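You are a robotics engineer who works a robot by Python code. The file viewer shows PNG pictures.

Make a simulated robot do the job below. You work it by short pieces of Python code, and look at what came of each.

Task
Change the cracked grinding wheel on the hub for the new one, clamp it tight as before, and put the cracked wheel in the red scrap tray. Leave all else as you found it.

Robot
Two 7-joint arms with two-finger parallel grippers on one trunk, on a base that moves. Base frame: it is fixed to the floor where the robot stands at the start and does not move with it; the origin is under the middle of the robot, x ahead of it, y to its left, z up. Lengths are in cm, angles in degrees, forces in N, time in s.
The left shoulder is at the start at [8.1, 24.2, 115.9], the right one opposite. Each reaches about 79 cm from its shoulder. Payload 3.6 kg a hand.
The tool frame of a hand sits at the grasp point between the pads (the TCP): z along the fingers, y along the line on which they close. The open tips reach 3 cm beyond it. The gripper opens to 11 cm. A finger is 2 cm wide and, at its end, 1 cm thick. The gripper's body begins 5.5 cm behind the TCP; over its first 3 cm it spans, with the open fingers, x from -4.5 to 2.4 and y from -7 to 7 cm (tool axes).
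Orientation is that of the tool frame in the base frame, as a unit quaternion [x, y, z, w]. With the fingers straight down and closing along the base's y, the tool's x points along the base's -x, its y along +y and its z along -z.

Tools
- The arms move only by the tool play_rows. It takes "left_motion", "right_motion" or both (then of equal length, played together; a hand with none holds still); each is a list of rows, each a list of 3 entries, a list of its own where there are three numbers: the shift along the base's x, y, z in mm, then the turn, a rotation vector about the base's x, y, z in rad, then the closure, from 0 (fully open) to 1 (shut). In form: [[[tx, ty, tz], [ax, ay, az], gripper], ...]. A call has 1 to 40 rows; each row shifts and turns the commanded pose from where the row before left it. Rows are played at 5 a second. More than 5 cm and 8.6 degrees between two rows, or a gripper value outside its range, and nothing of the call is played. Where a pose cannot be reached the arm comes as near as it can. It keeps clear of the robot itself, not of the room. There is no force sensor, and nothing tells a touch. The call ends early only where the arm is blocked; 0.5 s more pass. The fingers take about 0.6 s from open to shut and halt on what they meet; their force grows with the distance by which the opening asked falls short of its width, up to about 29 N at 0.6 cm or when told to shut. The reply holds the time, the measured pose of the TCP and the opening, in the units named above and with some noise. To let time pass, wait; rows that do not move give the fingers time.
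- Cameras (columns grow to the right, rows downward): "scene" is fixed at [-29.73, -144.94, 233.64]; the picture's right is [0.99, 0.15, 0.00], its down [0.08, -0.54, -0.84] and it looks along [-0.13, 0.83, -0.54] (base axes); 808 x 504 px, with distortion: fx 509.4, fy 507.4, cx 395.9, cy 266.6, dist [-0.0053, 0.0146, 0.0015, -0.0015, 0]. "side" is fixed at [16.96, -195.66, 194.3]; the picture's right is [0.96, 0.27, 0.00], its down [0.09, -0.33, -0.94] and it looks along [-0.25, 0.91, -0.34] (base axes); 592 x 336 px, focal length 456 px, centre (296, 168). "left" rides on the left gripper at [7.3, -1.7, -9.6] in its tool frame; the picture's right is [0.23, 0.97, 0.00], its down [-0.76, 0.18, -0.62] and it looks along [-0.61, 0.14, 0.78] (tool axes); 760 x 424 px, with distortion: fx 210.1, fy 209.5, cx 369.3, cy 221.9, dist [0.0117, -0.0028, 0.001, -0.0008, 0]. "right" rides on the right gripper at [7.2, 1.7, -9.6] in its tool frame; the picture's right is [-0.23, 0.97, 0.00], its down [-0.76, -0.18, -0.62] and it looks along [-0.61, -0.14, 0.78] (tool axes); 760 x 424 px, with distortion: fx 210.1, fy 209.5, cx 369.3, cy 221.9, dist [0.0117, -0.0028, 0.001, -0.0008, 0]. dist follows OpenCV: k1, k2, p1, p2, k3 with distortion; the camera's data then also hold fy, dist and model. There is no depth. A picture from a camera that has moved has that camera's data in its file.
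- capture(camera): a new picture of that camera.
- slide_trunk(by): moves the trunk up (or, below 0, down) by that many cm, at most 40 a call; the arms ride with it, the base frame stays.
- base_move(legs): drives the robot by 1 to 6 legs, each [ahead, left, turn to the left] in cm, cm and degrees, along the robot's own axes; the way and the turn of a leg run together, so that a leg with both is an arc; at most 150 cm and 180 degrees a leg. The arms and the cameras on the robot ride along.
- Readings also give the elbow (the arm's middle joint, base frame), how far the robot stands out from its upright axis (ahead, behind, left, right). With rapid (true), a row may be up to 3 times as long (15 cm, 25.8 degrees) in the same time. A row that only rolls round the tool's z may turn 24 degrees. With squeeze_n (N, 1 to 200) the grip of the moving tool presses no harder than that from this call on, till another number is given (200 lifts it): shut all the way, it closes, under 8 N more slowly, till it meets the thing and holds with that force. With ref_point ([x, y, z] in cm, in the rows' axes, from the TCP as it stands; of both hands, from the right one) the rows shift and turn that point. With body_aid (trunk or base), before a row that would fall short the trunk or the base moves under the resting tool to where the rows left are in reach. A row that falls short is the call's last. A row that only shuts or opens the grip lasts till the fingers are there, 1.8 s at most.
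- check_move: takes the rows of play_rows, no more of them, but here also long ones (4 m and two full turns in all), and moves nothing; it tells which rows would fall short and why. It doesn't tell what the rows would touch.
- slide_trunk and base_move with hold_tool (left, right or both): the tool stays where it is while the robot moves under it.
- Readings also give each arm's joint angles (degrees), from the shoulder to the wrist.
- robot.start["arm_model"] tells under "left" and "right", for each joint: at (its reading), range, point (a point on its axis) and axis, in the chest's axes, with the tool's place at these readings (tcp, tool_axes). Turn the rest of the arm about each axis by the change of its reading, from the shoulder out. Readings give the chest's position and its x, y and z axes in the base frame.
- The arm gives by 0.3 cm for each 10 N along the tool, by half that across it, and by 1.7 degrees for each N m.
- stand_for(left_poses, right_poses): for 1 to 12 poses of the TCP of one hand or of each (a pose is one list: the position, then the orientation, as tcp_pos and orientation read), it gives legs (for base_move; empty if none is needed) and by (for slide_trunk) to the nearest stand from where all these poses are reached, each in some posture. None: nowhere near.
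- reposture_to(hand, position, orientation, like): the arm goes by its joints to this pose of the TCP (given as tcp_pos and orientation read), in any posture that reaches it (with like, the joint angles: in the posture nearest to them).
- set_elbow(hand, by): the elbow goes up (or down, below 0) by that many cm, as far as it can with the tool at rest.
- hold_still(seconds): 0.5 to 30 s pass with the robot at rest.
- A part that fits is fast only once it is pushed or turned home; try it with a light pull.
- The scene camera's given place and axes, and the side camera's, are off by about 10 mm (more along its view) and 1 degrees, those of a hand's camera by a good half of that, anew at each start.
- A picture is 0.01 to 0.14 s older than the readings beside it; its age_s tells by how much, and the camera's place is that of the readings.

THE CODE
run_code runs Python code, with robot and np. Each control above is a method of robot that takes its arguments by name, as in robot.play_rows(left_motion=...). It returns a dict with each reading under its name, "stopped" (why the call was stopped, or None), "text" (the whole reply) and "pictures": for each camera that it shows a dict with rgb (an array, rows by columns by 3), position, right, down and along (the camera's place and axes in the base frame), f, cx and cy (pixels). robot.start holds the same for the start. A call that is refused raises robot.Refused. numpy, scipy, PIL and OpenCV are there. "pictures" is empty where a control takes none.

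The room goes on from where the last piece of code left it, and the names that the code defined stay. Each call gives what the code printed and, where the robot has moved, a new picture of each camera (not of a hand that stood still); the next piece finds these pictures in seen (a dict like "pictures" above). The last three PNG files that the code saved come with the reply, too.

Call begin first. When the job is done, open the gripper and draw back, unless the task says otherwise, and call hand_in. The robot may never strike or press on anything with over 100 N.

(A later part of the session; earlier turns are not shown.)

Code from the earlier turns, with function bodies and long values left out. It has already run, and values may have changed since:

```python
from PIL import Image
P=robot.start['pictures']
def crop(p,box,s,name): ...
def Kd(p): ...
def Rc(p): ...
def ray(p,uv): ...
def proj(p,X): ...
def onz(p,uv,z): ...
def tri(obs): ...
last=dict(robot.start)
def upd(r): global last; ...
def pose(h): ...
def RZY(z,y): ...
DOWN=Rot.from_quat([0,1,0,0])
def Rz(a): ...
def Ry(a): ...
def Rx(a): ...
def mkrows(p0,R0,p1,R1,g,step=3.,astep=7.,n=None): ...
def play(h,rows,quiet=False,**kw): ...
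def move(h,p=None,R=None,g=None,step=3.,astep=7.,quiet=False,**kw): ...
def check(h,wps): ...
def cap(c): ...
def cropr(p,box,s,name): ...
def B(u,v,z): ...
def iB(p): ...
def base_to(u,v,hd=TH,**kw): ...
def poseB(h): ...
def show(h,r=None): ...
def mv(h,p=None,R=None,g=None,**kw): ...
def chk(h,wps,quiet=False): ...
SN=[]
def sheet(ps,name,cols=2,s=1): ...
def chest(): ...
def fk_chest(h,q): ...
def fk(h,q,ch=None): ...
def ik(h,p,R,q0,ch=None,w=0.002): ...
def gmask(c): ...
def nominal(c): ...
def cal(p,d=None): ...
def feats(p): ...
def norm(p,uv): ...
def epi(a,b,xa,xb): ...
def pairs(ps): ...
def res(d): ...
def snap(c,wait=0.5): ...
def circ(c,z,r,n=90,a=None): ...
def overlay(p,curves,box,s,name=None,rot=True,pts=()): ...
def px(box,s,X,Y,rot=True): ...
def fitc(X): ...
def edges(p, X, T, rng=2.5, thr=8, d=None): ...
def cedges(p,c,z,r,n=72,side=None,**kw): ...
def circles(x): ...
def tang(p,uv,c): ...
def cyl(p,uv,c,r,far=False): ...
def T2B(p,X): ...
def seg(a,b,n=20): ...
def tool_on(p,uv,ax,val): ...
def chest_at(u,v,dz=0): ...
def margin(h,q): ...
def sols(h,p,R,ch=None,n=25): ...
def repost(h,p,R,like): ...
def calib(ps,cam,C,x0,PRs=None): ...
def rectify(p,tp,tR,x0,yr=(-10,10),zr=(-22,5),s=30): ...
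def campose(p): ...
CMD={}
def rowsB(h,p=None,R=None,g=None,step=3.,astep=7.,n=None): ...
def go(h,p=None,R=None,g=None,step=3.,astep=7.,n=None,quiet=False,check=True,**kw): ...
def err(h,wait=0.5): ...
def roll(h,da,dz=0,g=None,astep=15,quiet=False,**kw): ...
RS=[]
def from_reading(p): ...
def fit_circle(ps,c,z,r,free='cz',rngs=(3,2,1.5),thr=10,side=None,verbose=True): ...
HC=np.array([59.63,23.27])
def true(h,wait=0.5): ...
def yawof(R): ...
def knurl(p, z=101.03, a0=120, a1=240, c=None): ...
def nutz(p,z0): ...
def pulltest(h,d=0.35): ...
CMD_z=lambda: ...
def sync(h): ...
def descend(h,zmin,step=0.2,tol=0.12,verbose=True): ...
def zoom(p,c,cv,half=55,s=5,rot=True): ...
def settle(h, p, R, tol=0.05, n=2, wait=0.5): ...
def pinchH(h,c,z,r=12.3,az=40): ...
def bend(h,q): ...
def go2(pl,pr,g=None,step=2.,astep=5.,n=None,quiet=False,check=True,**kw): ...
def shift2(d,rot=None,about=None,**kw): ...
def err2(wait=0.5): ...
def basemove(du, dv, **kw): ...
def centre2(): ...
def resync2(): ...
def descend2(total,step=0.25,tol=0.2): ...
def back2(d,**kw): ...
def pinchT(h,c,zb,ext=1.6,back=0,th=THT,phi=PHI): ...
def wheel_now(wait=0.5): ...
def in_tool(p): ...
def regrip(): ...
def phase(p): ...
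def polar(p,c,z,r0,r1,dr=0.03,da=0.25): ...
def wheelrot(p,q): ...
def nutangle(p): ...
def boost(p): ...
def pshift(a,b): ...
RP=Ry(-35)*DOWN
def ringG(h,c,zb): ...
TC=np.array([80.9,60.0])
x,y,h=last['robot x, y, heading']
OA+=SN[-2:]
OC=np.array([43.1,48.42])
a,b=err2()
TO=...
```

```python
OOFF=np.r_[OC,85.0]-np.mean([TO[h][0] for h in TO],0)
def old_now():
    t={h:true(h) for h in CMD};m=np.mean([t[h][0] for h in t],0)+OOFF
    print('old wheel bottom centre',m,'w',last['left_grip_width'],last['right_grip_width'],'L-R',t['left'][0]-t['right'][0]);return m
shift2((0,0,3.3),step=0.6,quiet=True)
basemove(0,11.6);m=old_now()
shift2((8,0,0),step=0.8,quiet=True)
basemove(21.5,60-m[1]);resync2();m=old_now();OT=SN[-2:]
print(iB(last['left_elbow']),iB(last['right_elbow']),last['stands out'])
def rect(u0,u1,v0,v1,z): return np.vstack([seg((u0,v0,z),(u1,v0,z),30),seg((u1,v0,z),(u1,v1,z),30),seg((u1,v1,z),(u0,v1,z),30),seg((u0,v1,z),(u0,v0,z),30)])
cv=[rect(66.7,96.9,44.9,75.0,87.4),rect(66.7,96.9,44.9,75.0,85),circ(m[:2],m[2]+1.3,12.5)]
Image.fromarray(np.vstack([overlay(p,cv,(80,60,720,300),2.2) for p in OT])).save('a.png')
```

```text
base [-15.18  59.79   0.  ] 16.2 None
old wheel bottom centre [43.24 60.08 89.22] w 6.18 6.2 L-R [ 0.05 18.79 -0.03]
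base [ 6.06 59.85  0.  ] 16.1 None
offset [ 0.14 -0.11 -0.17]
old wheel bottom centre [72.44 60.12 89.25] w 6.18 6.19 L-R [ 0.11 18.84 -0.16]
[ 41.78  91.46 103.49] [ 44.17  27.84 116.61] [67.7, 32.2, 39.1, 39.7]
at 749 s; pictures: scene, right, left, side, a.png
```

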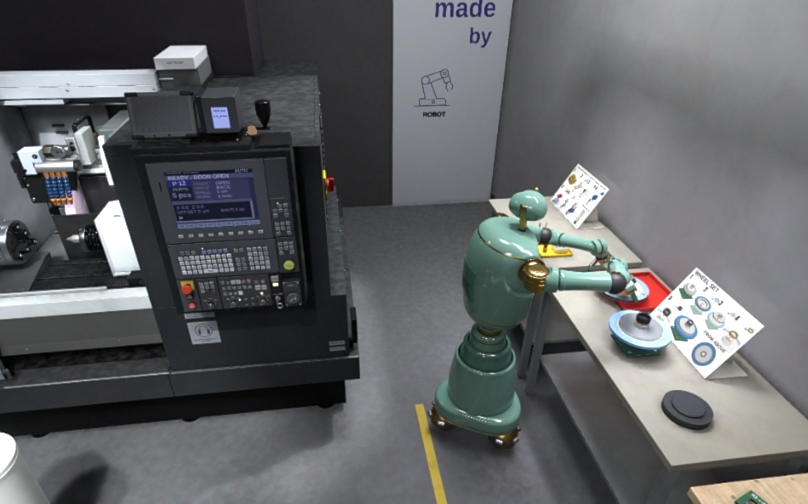

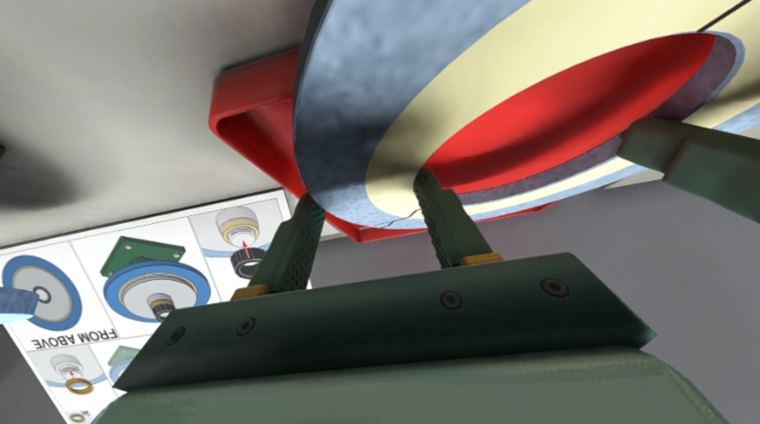

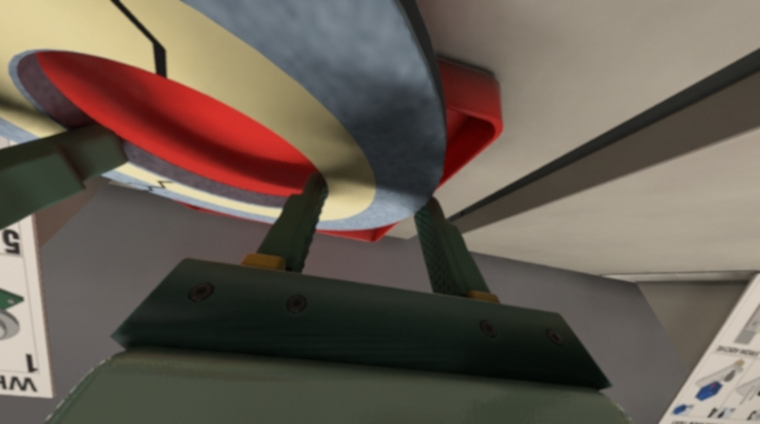

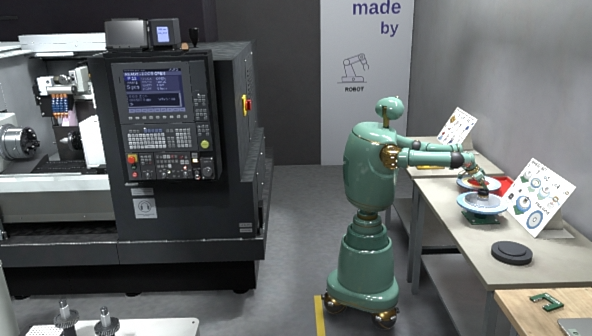

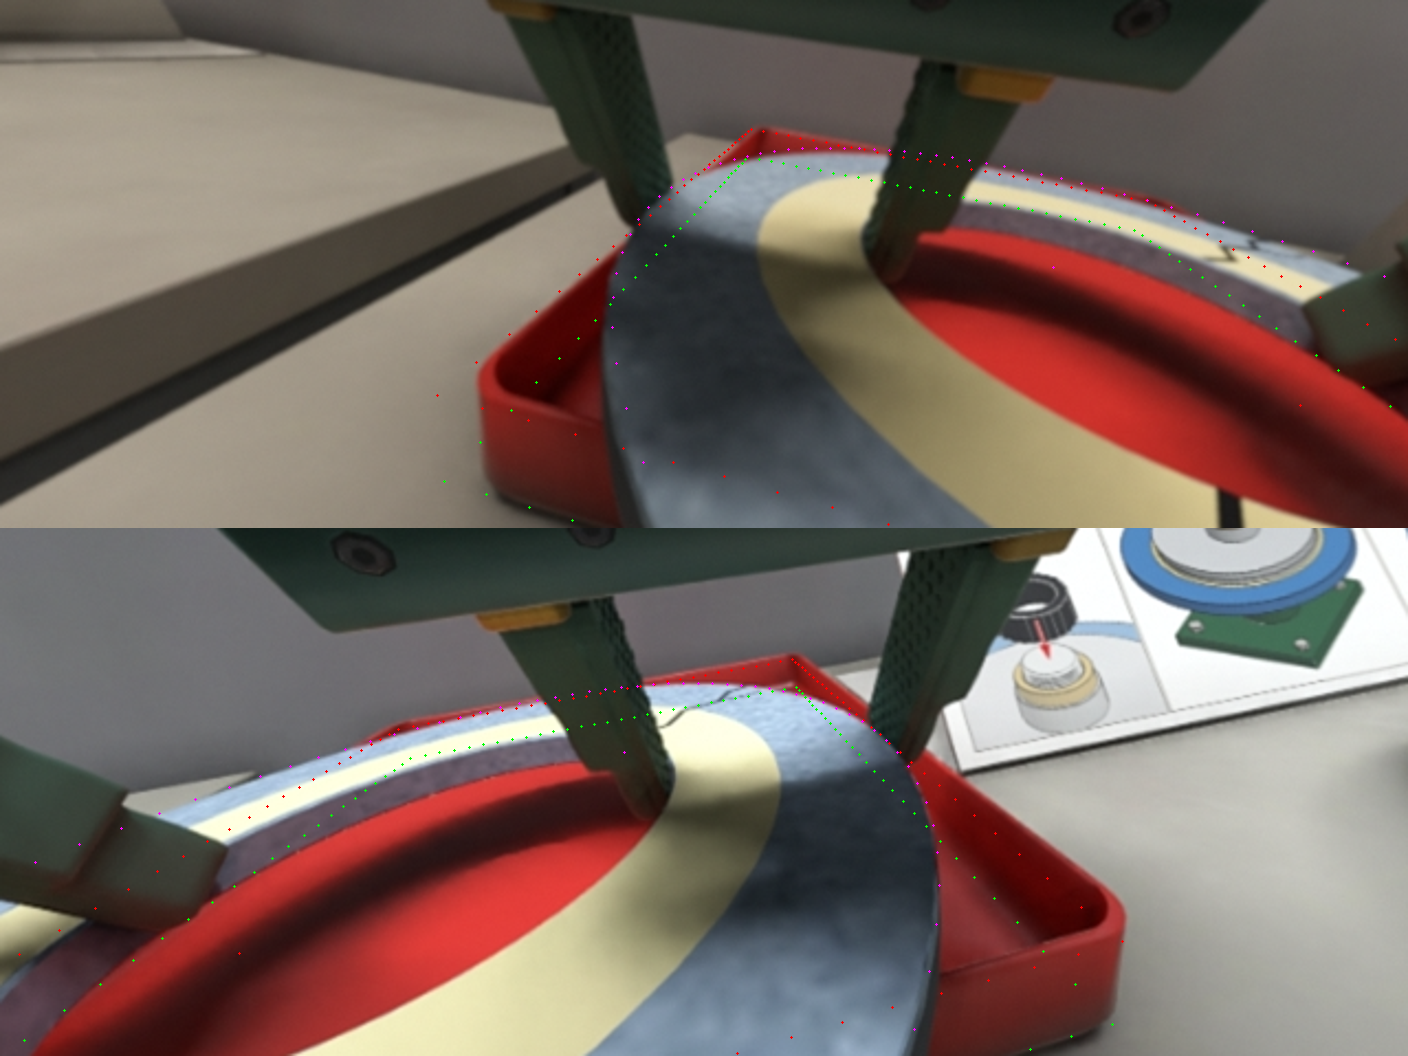

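```python
bb=(80,60,720,300)
for z in(87.3,87.6):
    print(z,'right out',[onz(cal(OT[1]),px(bb,2.2,*q),z)[:2] for q in[(1115,367),(950,242)]],'in',[onz(cal(OT[1]),px(bb,2.2,*q),z)[:2] for q in[(1093,369),(935,243)]],'front in',onz(cal(OT[1]),px(bb,2.2,1000,428),z)[:2])
    print(z,'left out',[onz(cal(OT[0]),px(bb,2.2,*q),z)[:2] for q in[(487,363),(615,255)]],'in',[onz(cal(OT[0]),px(bb,2.2,*q),z)[:2] for q in[(507,362),(612,272)]],'front in',onz(cal(OT[0]),px(bb,2.2,570,414),z)[:2])
print('front bottom',onz(cal(OT[1]),px(bb,2.2,1070,514),85.05),onz(cal(OT[0]),px(bb,2.2,540,508),85.05))
TC=np.array([81.3,59.7])
shift2((*(TC-m[:2]),0),step=0.7,quiet=True);m=old_now();OT=SN[-2:];show('left');show('right')
crop(snap('scene',0),(590,245,700,330),9,'a.png')
```

```text
87.3 right out [array([67.91, 43.83]), array([75.03, 43.86])] in [array([68.01, 44.33]), array([75.19, 44.4 ])] front in [67.21 47.38]
87.3 left out [array([67.89, 74.87]), array([73.65, 74.74])] in [array([68.06, 74.49]), array([72.61, 74.29])] front in [67.19 72.31]
87.6 right out [array([67.65, 44.12]), array([74.53, 44.15])] in [array([67.75, 44.61]), array([74.69, 44.67])] front in [66.98 47.55]
87.6 left out [array([67.61, 74.62]), array([73.17, 74.5 ])] in [array([67.78, 74.25]), array([72.16, 74.06])] front in [66.93 72.15]
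front bottom [66.59 46.09 85.05] [66.72 72.67 85.05]
old wheel bottom centre [81.3  59.8  89.16] w 6.18 6.19 L-R [-0.03 18.85 -0.1 ]
left p [79.94 69.25 92.4 ] z [0.571, -0.006, -0.821] y [0.0, 1.0, -0.007] w 6.18 J [81.5, 4.8, -62.9, 46.8, 60.4, -78.6, 61.9] t 753.2 
right p [79.99 50.33 92.47] z [0.568, 0.004, -0.823] y [0.004, 1.0, 0.007] w 6.19 J [96.9, 8.4, -102.0, 48.7, 86.4, -63.3, 69.0] t 753.2
at 753 s; pictures: scene, right, left, side, a.png
```

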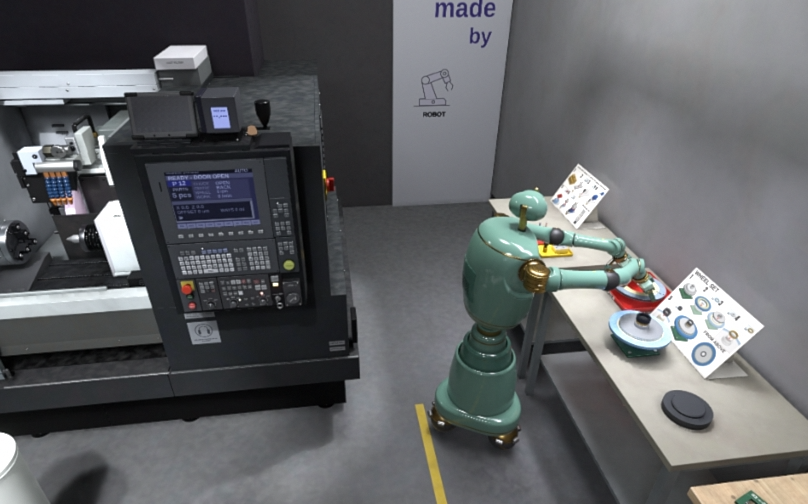

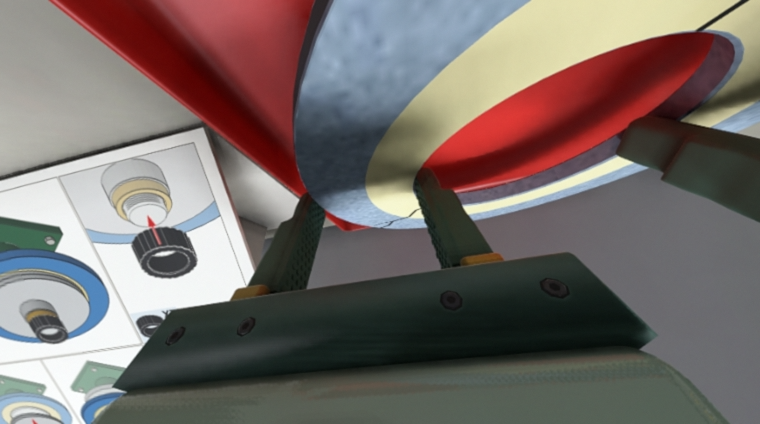

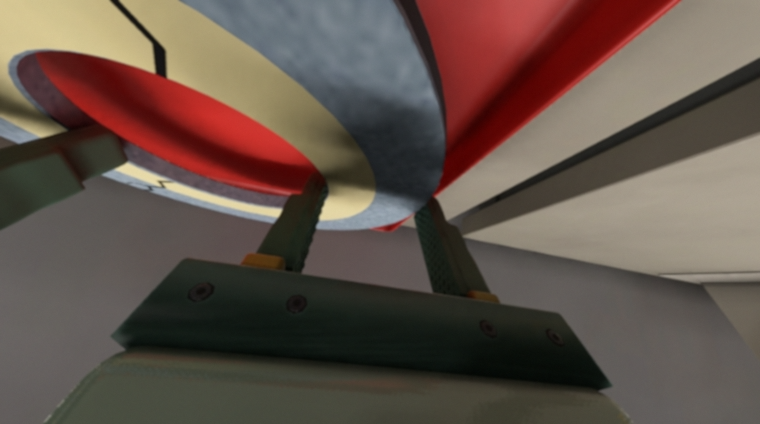

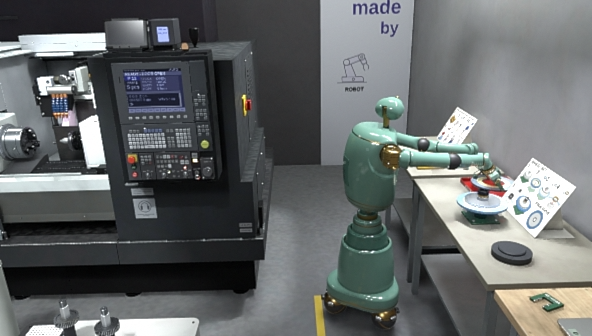

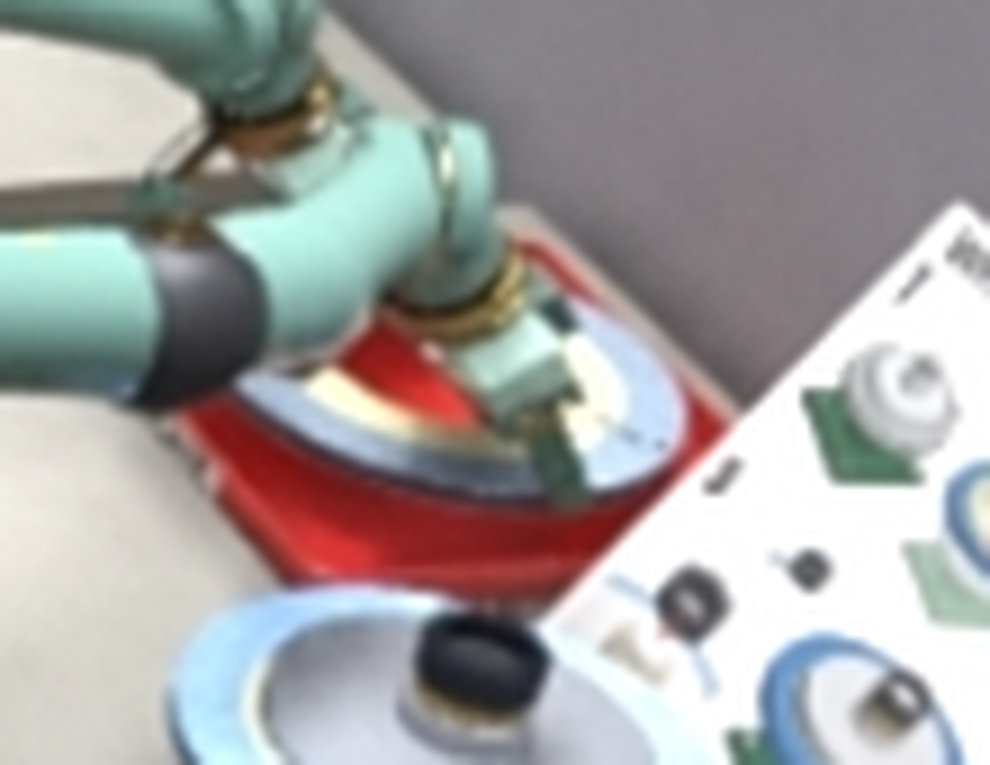

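```python
shift2((0.1,59.45-m[1],-1.6),step=0.4,quiet=True);m=old_now()
c=descend2(3.0,step=0.3,tol=0.28);m=old_now()
```

```text
old wheel bottom centre [81.35 59.44 87.74] w 6.18 6.19 L-R [-0.   18.88 -0.04]
  d 0.30 left z 90.51 lag -0.17 right z 90.63 lag -0.11
  d 0.60 left z 90.18 lag -0.20 right z 90.52 lag 0.08
  d 0.90 left z 89.99 lag -0.09 right z 90.14 lag 0.00
  d 1.20 left z 89.68 lag -0.10 right z 89.90 lag 0.06
  d 1.50 left z 89.37 lag -0.11 right z 89.58 lag 0.04
  d 1.80 left z 89.16 lag -0.02 right z 89.17 lag -0.07
  d 2.10 left z 88.82 lag -0.06 right z 88.85 lag -0.09
  d 2.40 left z 88.66 lag 0.08 right z 88.86 lag 0.22
  d 2.70 left z 88.66 lag 0.38 right z 88.80 lag 0.46
contact
old wheel bottom centre [81.28 59.39 85.47] w 6.18 6.19 L-R [-0.04 18.81 -0.1 ]
at 764 s; pictures: scene, right, left, side
```

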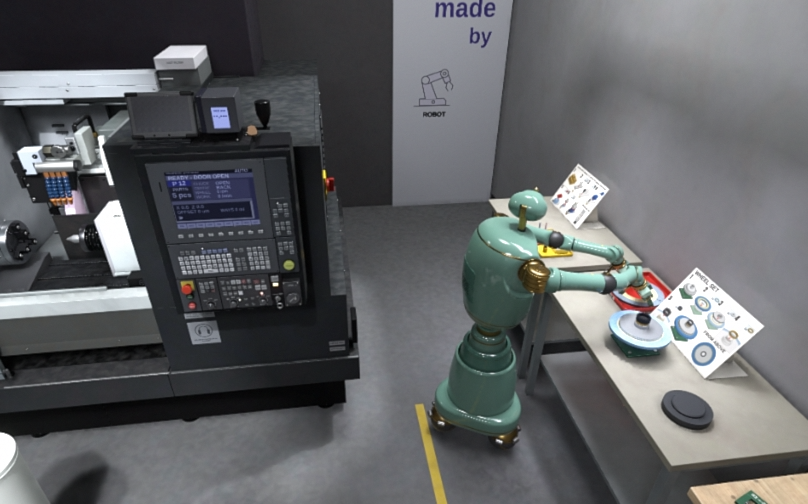

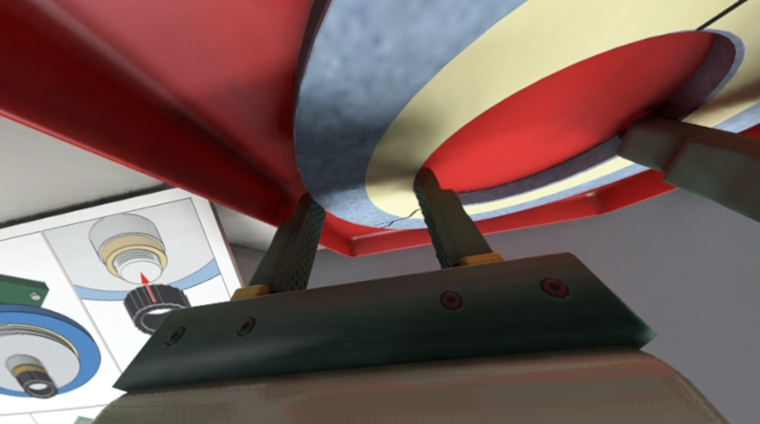

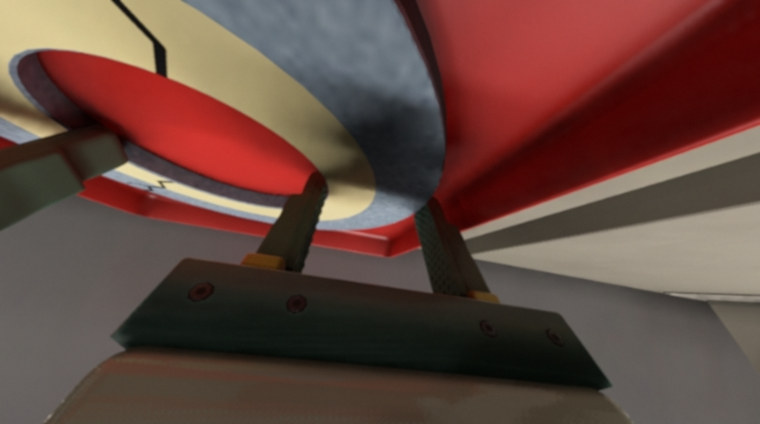

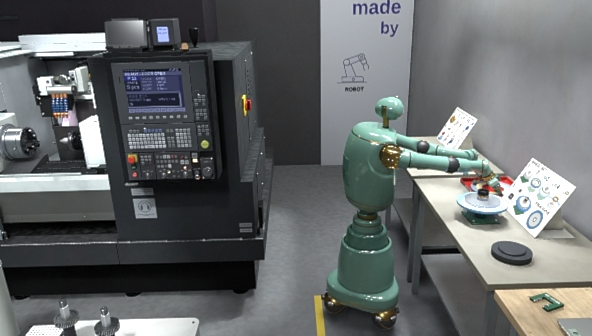

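```python
shift2((0,0,0.3),quiet=True,check=False)
go2(None,None,g=0.365,quiet=True);sync('left');sync('right');print(last['left_grip_width'],last['right_grip_width'])
shift2((0,0,4.5),step=0.6,quiet=True)
shift2((-12,0,11),step=1.5,quiet=True)
go2(None,None,g=0.0)
E1=[snap('left'),snap('right')]
for p in E1: fit_circle([p],TC,86.7,9.32,'cz',rngs=(5,3,2))
```

```text
sync left [80.03 68.92 88.52]
sync right [79.97 50.01 88.66]
6.99 6.98
left p [ 67.98  68.69 104.04] z [0.572, -0.0, -0.82] y [-0.002, 1.0, -0.002] w 10.99 J [83.0, 18.6, -59.7, 92.1, 82.6, -119.5, 97.2] t 772.8 
right p [ 67.95  50.11 104.03] z [0.567, 0.003, -0.823] y [0.001, 1.0, 0.004] w 10.99 J [115.8, 25.4, -104.5, 94.0, 94.0, -82.5, 98.6] t 772.8 
c [81.27 59.49] z 86.57 r 9.32 n 72 med 0.12
c [81.39 59.49] z 86.83 r 9.32 n 72 med 0.13
at 774 s; pictures: scene, right, left, side
```

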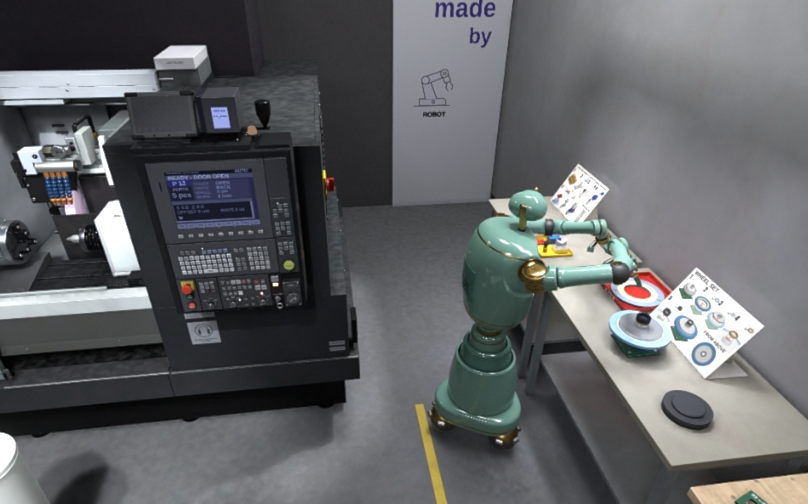

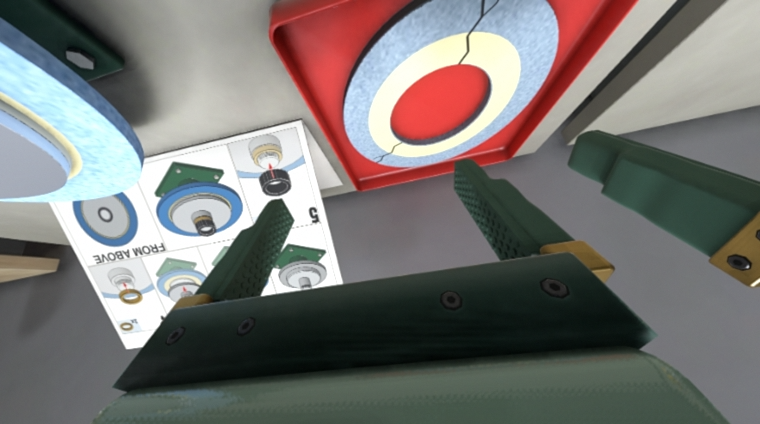

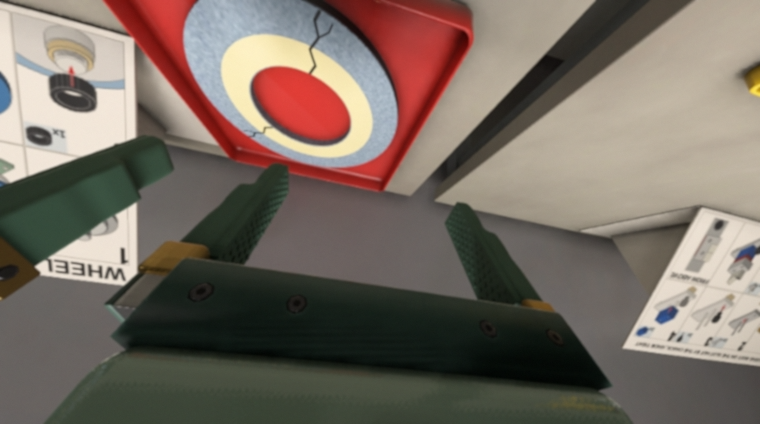

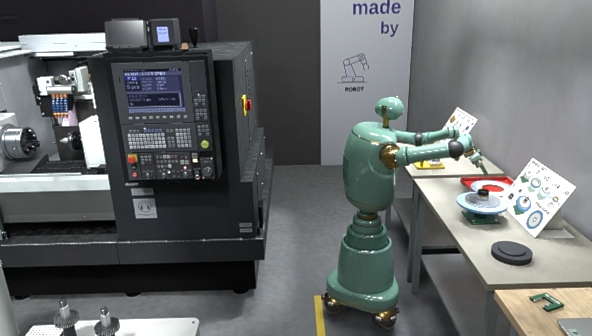

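```python
go2((CMD['left'][0]+[-3,4,8],CMD['left'][1]),(CMD['right'][0]+[-3,-4,8],CMD['right'][1]),quiet=True)
basemove(-30,0);basemove(0,-28)
upd(robot.hold_still(seconds=2))
e=snap('scene',0);r_=snap('right');s_=snap('side',0)
A=Image.fromarray(P['scene']['rgb']).crop((500,150,808,504)).resize((770,885),Image.LANCZOS);B2=Image.fromarray(e['rgb']).crop((500,150,808,504)).resize((770,885),Image.LANCZOS)
Image.fromarray(np.hstack([np.array(A),np.array(B2)])).save('a.png')
cropr(r_,(150,0,700,220),2.6,'b.png')
```

```text
base [-24.12  59.52   0.  ] 16.5 None
base [-24.47  31.22   0.  ] 16.3 None
at 783 s; pictures: scene, right, left, side, a.png, b.png
```

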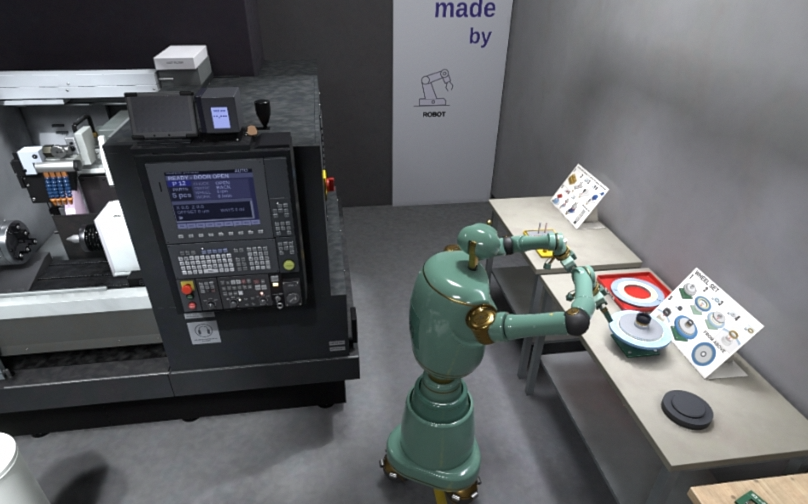

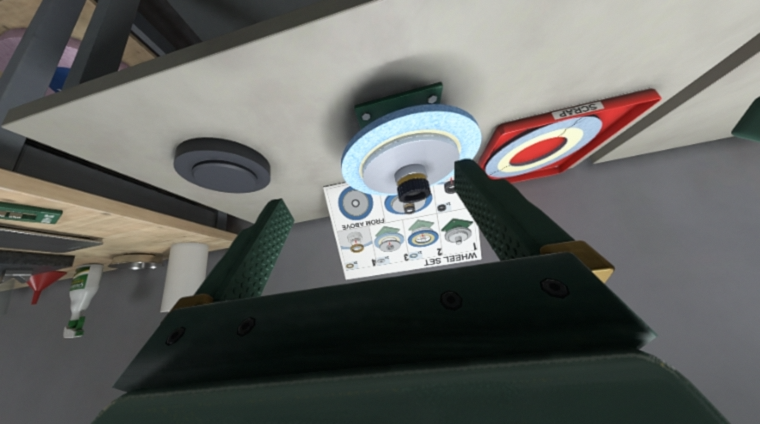

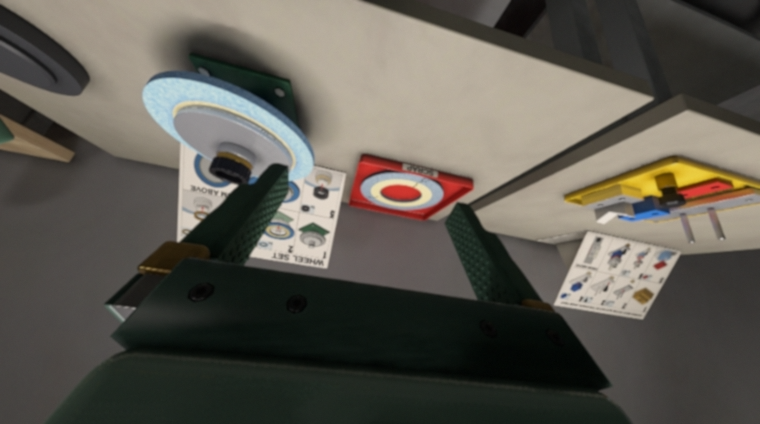

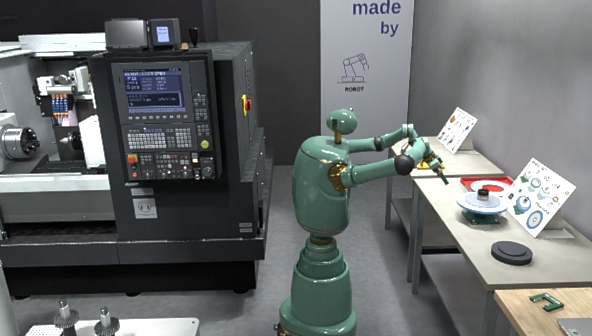

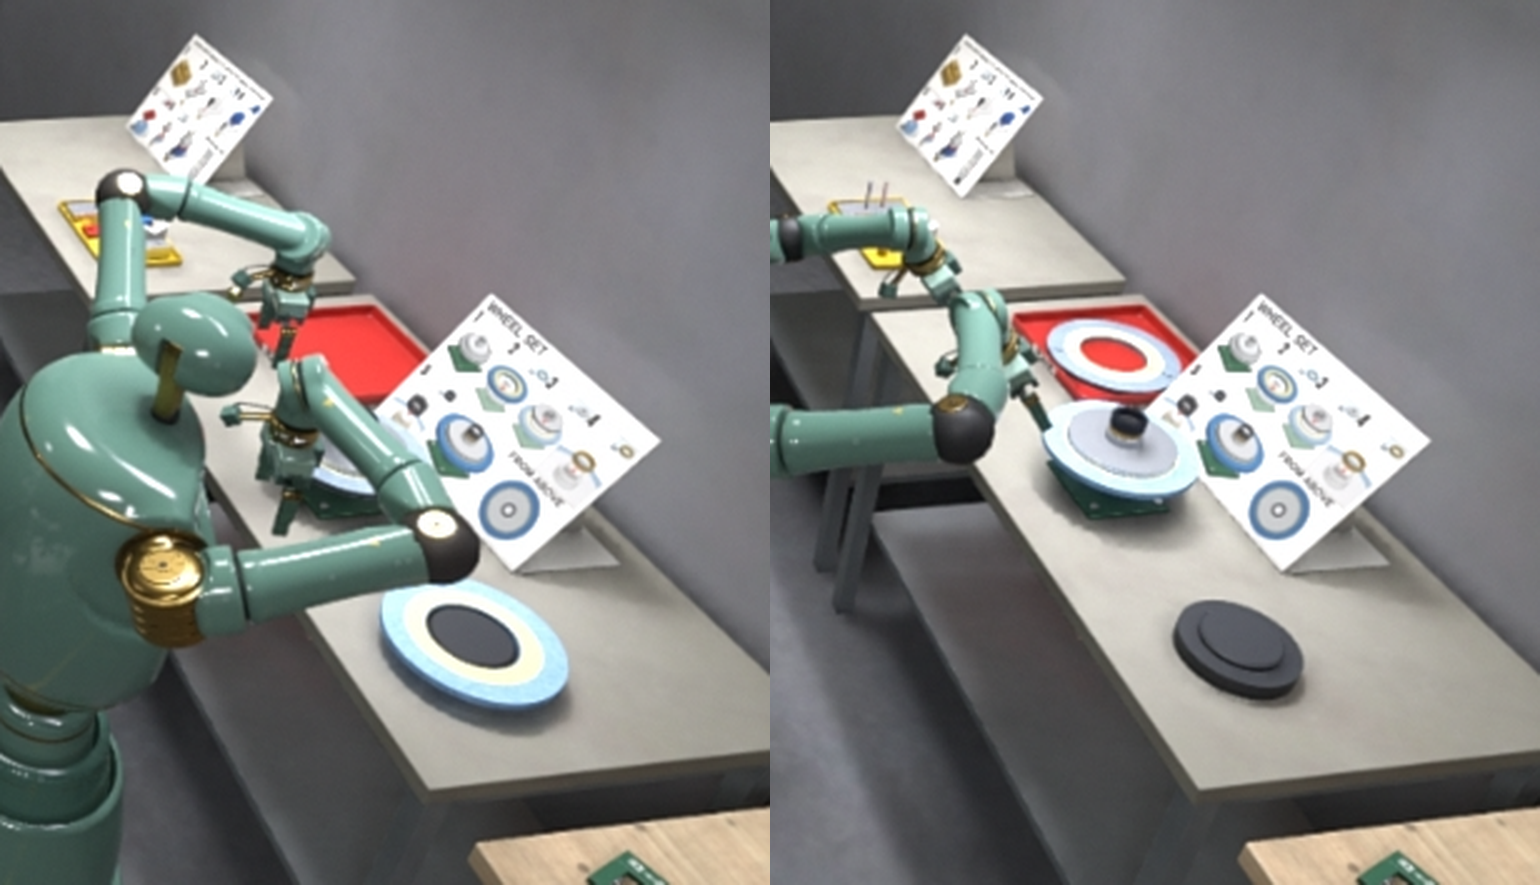

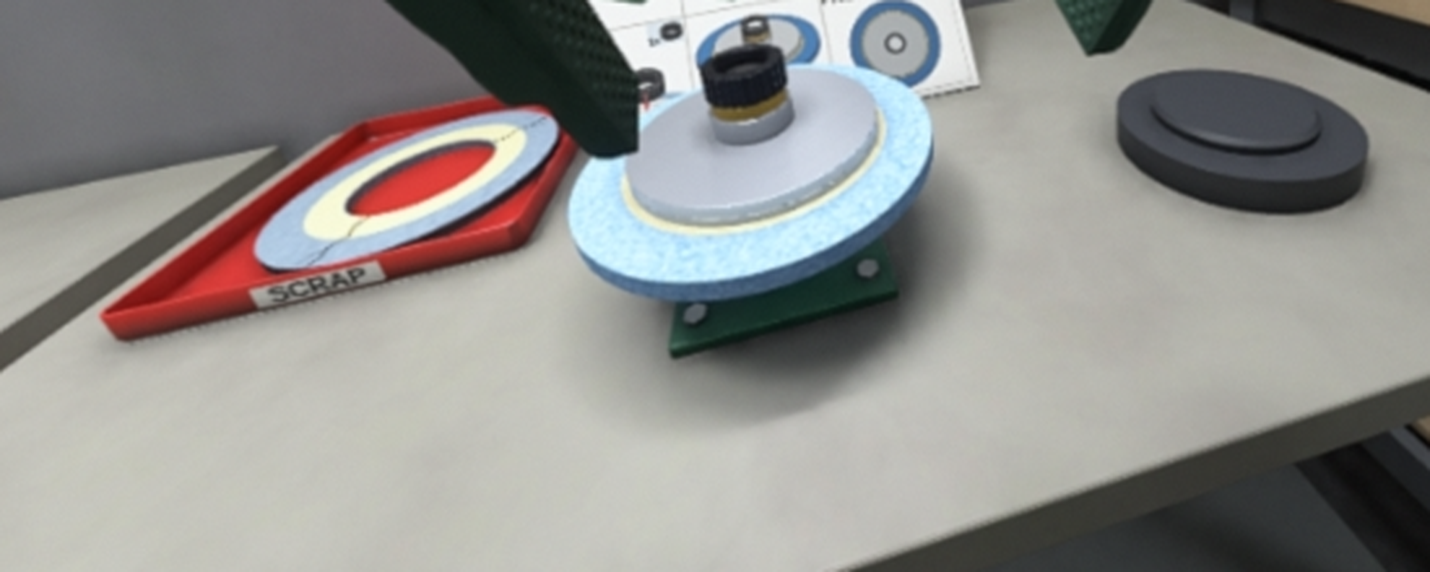

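Request:
hand_in()

```text
Handed in.
```

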